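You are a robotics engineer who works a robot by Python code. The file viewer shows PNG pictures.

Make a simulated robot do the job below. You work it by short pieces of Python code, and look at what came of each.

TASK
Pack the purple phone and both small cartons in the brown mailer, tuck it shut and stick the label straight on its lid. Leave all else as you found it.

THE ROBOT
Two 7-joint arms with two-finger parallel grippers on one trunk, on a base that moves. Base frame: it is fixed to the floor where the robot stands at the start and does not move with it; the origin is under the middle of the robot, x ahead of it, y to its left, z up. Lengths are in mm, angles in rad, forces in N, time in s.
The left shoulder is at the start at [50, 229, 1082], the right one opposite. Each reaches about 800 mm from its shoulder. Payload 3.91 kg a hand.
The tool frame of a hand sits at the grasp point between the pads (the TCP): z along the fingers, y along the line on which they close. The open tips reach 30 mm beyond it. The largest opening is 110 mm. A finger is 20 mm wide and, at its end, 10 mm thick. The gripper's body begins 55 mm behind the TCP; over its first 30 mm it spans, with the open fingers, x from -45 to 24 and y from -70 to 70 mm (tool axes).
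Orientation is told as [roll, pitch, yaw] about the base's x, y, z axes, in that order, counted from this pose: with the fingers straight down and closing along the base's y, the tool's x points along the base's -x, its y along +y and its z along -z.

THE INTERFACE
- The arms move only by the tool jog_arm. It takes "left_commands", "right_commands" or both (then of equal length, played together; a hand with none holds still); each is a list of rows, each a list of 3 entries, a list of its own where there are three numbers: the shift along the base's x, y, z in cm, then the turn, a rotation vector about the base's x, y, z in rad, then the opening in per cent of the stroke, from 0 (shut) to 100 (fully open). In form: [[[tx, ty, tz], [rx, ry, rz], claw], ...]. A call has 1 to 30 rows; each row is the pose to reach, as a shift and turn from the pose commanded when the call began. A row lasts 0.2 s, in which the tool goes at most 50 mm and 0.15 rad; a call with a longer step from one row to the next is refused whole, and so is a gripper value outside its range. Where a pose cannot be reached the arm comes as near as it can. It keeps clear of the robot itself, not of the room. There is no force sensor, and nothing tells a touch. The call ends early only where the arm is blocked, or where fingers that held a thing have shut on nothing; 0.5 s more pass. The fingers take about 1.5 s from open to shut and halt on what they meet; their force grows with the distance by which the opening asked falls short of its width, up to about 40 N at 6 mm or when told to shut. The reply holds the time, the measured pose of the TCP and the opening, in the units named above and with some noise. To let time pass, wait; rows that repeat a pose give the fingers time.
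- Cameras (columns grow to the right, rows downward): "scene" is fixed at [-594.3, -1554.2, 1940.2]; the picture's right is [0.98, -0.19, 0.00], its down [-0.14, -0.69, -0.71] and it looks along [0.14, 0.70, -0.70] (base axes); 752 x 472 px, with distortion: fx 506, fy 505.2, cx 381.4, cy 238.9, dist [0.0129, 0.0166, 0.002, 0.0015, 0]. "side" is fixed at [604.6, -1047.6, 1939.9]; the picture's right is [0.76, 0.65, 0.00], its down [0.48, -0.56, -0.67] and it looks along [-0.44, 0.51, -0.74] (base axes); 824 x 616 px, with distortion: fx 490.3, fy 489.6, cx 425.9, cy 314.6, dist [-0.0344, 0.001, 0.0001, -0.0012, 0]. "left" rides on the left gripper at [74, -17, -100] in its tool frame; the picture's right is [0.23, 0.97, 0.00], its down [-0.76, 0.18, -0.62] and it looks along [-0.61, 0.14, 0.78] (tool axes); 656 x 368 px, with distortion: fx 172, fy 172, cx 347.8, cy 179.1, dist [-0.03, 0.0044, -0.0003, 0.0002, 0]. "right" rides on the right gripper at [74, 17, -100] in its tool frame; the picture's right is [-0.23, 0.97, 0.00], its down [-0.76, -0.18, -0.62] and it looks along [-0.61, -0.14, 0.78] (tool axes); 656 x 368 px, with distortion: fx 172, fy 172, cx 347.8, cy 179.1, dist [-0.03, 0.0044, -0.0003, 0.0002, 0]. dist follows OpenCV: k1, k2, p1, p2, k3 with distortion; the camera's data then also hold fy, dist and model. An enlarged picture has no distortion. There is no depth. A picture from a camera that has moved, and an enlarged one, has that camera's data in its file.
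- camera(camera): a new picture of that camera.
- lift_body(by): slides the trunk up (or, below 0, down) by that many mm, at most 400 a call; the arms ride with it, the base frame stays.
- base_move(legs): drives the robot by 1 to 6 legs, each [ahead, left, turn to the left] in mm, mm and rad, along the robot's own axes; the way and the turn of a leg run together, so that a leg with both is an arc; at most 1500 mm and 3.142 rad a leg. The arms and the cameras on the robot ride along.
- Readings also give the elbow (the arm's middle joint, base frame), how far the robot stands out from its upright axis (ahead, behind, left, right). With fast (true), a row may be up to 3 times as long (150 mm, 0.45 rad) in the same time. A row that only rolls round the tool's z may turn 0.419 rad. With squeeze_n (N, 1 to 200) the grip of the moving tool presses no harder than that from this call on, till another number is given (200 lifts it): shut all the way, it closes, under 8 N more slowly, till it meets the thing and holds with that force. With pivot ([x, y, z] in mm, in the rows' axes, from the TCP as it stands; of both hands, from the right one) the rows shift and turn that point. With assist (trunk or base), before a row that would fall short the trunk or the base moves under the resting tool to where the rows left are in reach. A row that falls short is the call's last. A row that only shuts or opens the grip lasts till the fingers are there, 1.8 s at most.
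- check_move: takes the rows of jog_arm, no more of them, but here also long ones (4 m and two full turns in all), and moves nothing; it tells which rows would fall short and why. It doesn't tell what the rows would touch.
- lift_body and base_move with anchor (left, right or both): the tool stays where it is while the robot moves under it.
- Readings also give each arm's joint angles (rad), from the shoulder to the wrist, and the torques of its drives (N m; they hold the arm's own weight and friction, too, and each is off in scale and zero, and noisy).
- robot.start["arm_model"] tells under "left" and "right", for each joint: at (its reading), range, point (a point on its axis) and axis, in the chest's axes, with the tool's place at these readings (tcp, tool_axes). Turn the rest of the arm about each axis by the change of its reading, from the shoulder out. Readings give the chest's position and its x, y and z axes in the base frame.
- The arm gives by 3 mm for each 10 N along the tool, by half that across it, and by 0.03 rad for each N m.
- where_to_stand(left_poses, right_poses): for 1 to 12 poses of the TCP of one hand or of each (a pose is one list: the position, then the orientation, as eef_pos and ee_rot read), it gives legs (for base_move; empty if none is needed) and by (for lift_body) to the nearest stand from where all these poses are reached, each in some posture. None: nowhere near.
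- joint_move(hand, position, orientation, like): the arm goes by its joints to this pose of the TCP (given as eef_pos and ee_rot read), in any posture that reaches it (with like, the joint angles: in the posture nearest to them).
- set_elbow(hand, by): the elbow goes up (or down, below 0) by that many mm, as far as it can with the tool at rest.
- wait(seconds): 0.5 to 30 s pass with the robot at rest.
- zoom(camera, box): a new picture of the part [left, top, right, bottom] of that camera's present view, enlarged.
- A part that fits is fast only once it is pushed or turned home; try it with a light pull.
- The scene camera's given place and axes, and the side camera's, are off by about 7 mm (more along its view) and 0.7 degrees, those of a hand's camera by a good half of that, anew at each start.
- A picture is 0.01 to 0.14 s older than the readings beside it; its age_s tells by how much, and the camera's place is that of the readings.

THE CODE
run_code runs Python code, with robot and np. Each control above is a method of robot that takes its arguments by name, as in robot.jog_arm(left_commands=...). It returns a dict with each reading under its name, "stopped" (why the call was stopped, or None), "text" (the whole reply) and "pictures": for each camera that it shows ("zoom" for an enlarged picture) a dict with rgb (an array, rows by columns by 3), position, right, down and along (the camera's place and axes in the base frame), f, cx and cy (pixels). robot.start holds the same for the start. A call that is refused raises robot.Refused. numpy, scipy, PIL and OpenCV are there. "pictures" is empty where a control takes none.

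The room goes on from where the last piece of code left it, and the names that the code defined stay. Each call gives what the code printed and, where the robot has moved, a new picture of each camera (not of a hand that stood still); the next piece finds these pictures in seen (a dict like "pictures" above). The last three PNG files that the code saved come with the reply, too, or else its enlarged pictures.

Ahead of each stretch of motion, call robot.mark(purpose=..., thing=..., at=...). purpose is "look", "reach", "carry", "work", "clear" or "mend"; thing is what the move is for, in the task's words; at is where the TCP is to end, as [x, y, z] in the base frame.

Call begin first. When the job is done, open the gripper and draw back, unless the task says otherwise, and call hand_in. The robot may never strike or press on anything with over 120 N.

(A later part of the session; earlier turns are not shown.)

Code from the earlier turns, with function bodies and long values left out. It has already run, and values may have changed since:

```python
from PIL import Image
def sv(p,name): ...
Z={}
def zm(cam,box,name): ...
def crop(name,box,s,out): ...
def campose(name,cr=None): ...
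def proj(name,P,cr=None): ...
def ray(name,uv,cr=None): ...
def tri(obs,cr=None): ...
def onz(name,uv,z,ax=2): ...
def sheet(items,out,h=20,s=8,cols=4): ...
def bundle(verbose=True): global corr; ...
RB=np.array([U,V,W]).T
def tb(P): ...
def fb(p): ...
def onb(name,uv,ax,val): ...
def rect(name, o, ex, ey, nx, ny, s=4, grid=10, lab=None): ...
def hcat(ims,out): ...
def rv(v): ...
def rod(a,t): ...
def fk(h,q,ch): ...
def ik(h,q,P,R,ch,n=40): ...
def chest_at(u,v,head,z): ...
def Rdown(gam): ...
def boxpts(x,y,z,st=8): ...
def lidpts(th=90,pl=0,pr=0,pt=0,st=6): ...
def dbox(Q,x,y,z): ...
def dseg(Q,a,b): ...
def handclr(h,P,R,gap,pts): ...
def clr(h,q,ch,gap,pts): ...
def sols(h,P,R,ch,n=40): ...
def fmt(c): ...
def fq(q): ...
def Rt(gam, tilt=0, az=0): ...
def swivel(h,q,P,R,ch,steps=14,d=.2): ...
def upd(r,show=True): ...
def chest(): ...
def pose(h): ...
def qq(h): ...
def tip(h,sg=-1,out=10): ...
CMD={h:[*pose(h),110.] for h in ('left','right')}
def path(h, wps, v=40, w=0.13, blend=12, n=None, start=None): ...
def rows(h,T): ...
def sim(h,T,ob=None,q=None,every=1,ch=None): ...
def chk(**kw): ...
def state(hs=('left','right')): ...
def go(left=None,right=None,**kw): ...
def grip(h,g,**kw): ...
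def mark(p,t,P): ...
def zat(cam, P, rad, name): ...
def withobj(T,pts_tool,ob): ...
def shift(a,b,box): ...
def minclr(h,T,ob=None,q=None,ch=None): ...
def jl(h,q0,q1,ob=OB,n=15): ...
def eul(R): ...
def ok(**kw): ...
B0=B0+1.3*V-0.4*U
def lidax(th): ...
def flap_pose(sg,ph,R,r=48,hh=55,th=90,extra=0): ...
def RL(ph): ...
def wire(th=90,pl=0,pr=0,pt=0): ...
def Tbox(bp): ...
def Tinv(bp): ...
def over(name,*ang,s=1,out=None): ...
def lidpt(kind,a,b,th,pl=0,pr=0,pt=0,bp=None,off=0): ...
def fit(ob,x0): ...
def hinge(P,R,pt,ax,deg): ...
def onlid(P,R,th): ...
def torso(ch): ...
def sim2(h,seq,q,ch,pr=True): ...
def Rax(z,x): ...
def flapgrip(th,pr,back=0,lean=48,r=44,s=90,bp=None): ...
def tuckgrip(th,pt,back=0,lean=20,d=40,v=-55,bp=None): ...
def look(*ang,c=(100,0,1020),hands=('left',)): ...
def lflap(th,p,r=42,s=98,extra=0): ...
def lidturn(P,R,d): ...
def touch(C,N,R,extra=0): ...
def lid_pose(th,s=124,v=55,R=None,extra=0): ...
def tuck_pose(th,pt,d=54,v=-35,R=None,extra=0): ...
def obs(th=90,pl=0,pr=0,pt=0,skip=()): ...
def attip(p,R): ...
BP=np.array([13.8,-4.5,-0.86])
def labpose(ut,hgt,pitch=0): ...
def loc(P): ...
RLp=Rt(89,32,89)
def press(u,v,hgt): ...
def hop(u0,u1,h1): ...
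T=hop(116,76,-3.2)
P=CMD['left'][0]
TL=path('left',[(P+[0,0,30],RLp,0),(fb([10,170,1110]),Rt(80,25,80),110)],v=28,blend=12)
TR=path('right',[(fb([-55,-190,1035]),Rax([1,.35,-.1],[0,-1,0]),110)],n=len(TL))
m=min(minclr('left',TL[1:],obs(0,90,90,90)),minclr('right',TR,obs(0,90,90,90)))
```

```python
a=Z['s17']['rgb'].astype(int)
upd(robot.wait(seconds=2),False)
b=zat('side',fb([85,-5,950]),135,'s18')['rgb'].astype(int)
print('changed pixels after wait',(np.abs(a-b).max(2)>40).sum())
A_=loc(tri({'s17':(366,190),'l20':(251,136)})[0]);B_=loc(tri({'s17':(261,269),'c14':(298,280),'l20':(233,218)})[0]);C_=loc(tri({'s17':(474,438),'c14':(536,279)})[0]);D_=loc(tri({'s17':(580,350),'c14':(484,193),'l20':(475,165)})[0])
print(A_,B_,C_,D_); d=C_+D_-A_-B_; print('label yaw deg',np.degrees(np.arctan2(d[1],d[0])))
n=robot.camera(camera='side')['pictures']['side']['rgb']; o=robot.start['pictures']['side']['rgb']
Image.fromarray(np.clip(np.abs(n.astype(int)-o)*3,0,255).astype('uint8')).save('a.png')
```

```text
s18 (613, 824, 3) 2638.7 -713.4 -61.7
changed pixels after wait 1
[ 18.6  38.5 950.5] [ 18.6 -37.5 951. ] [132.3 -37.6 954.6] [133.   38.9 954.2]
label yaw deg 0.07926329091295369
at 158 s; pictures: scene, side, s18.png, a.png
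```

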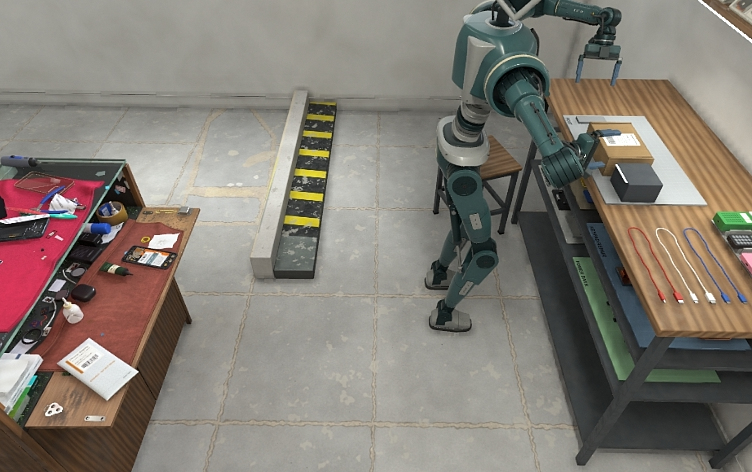

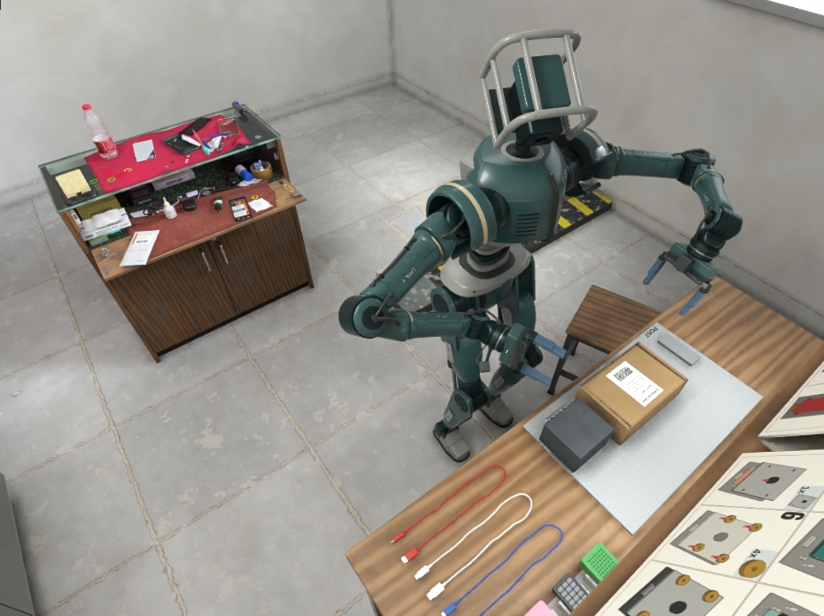

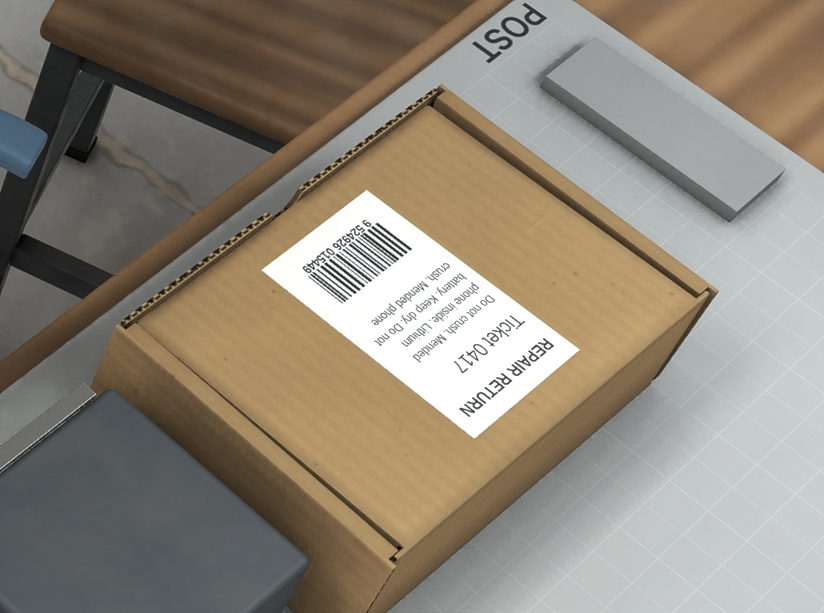

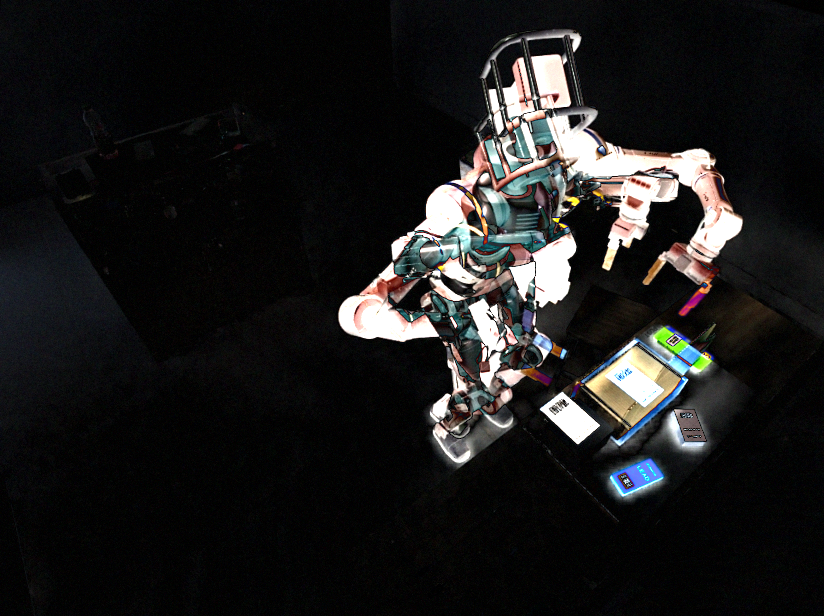

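Request:
hand_in()

```text
Handed in.
```

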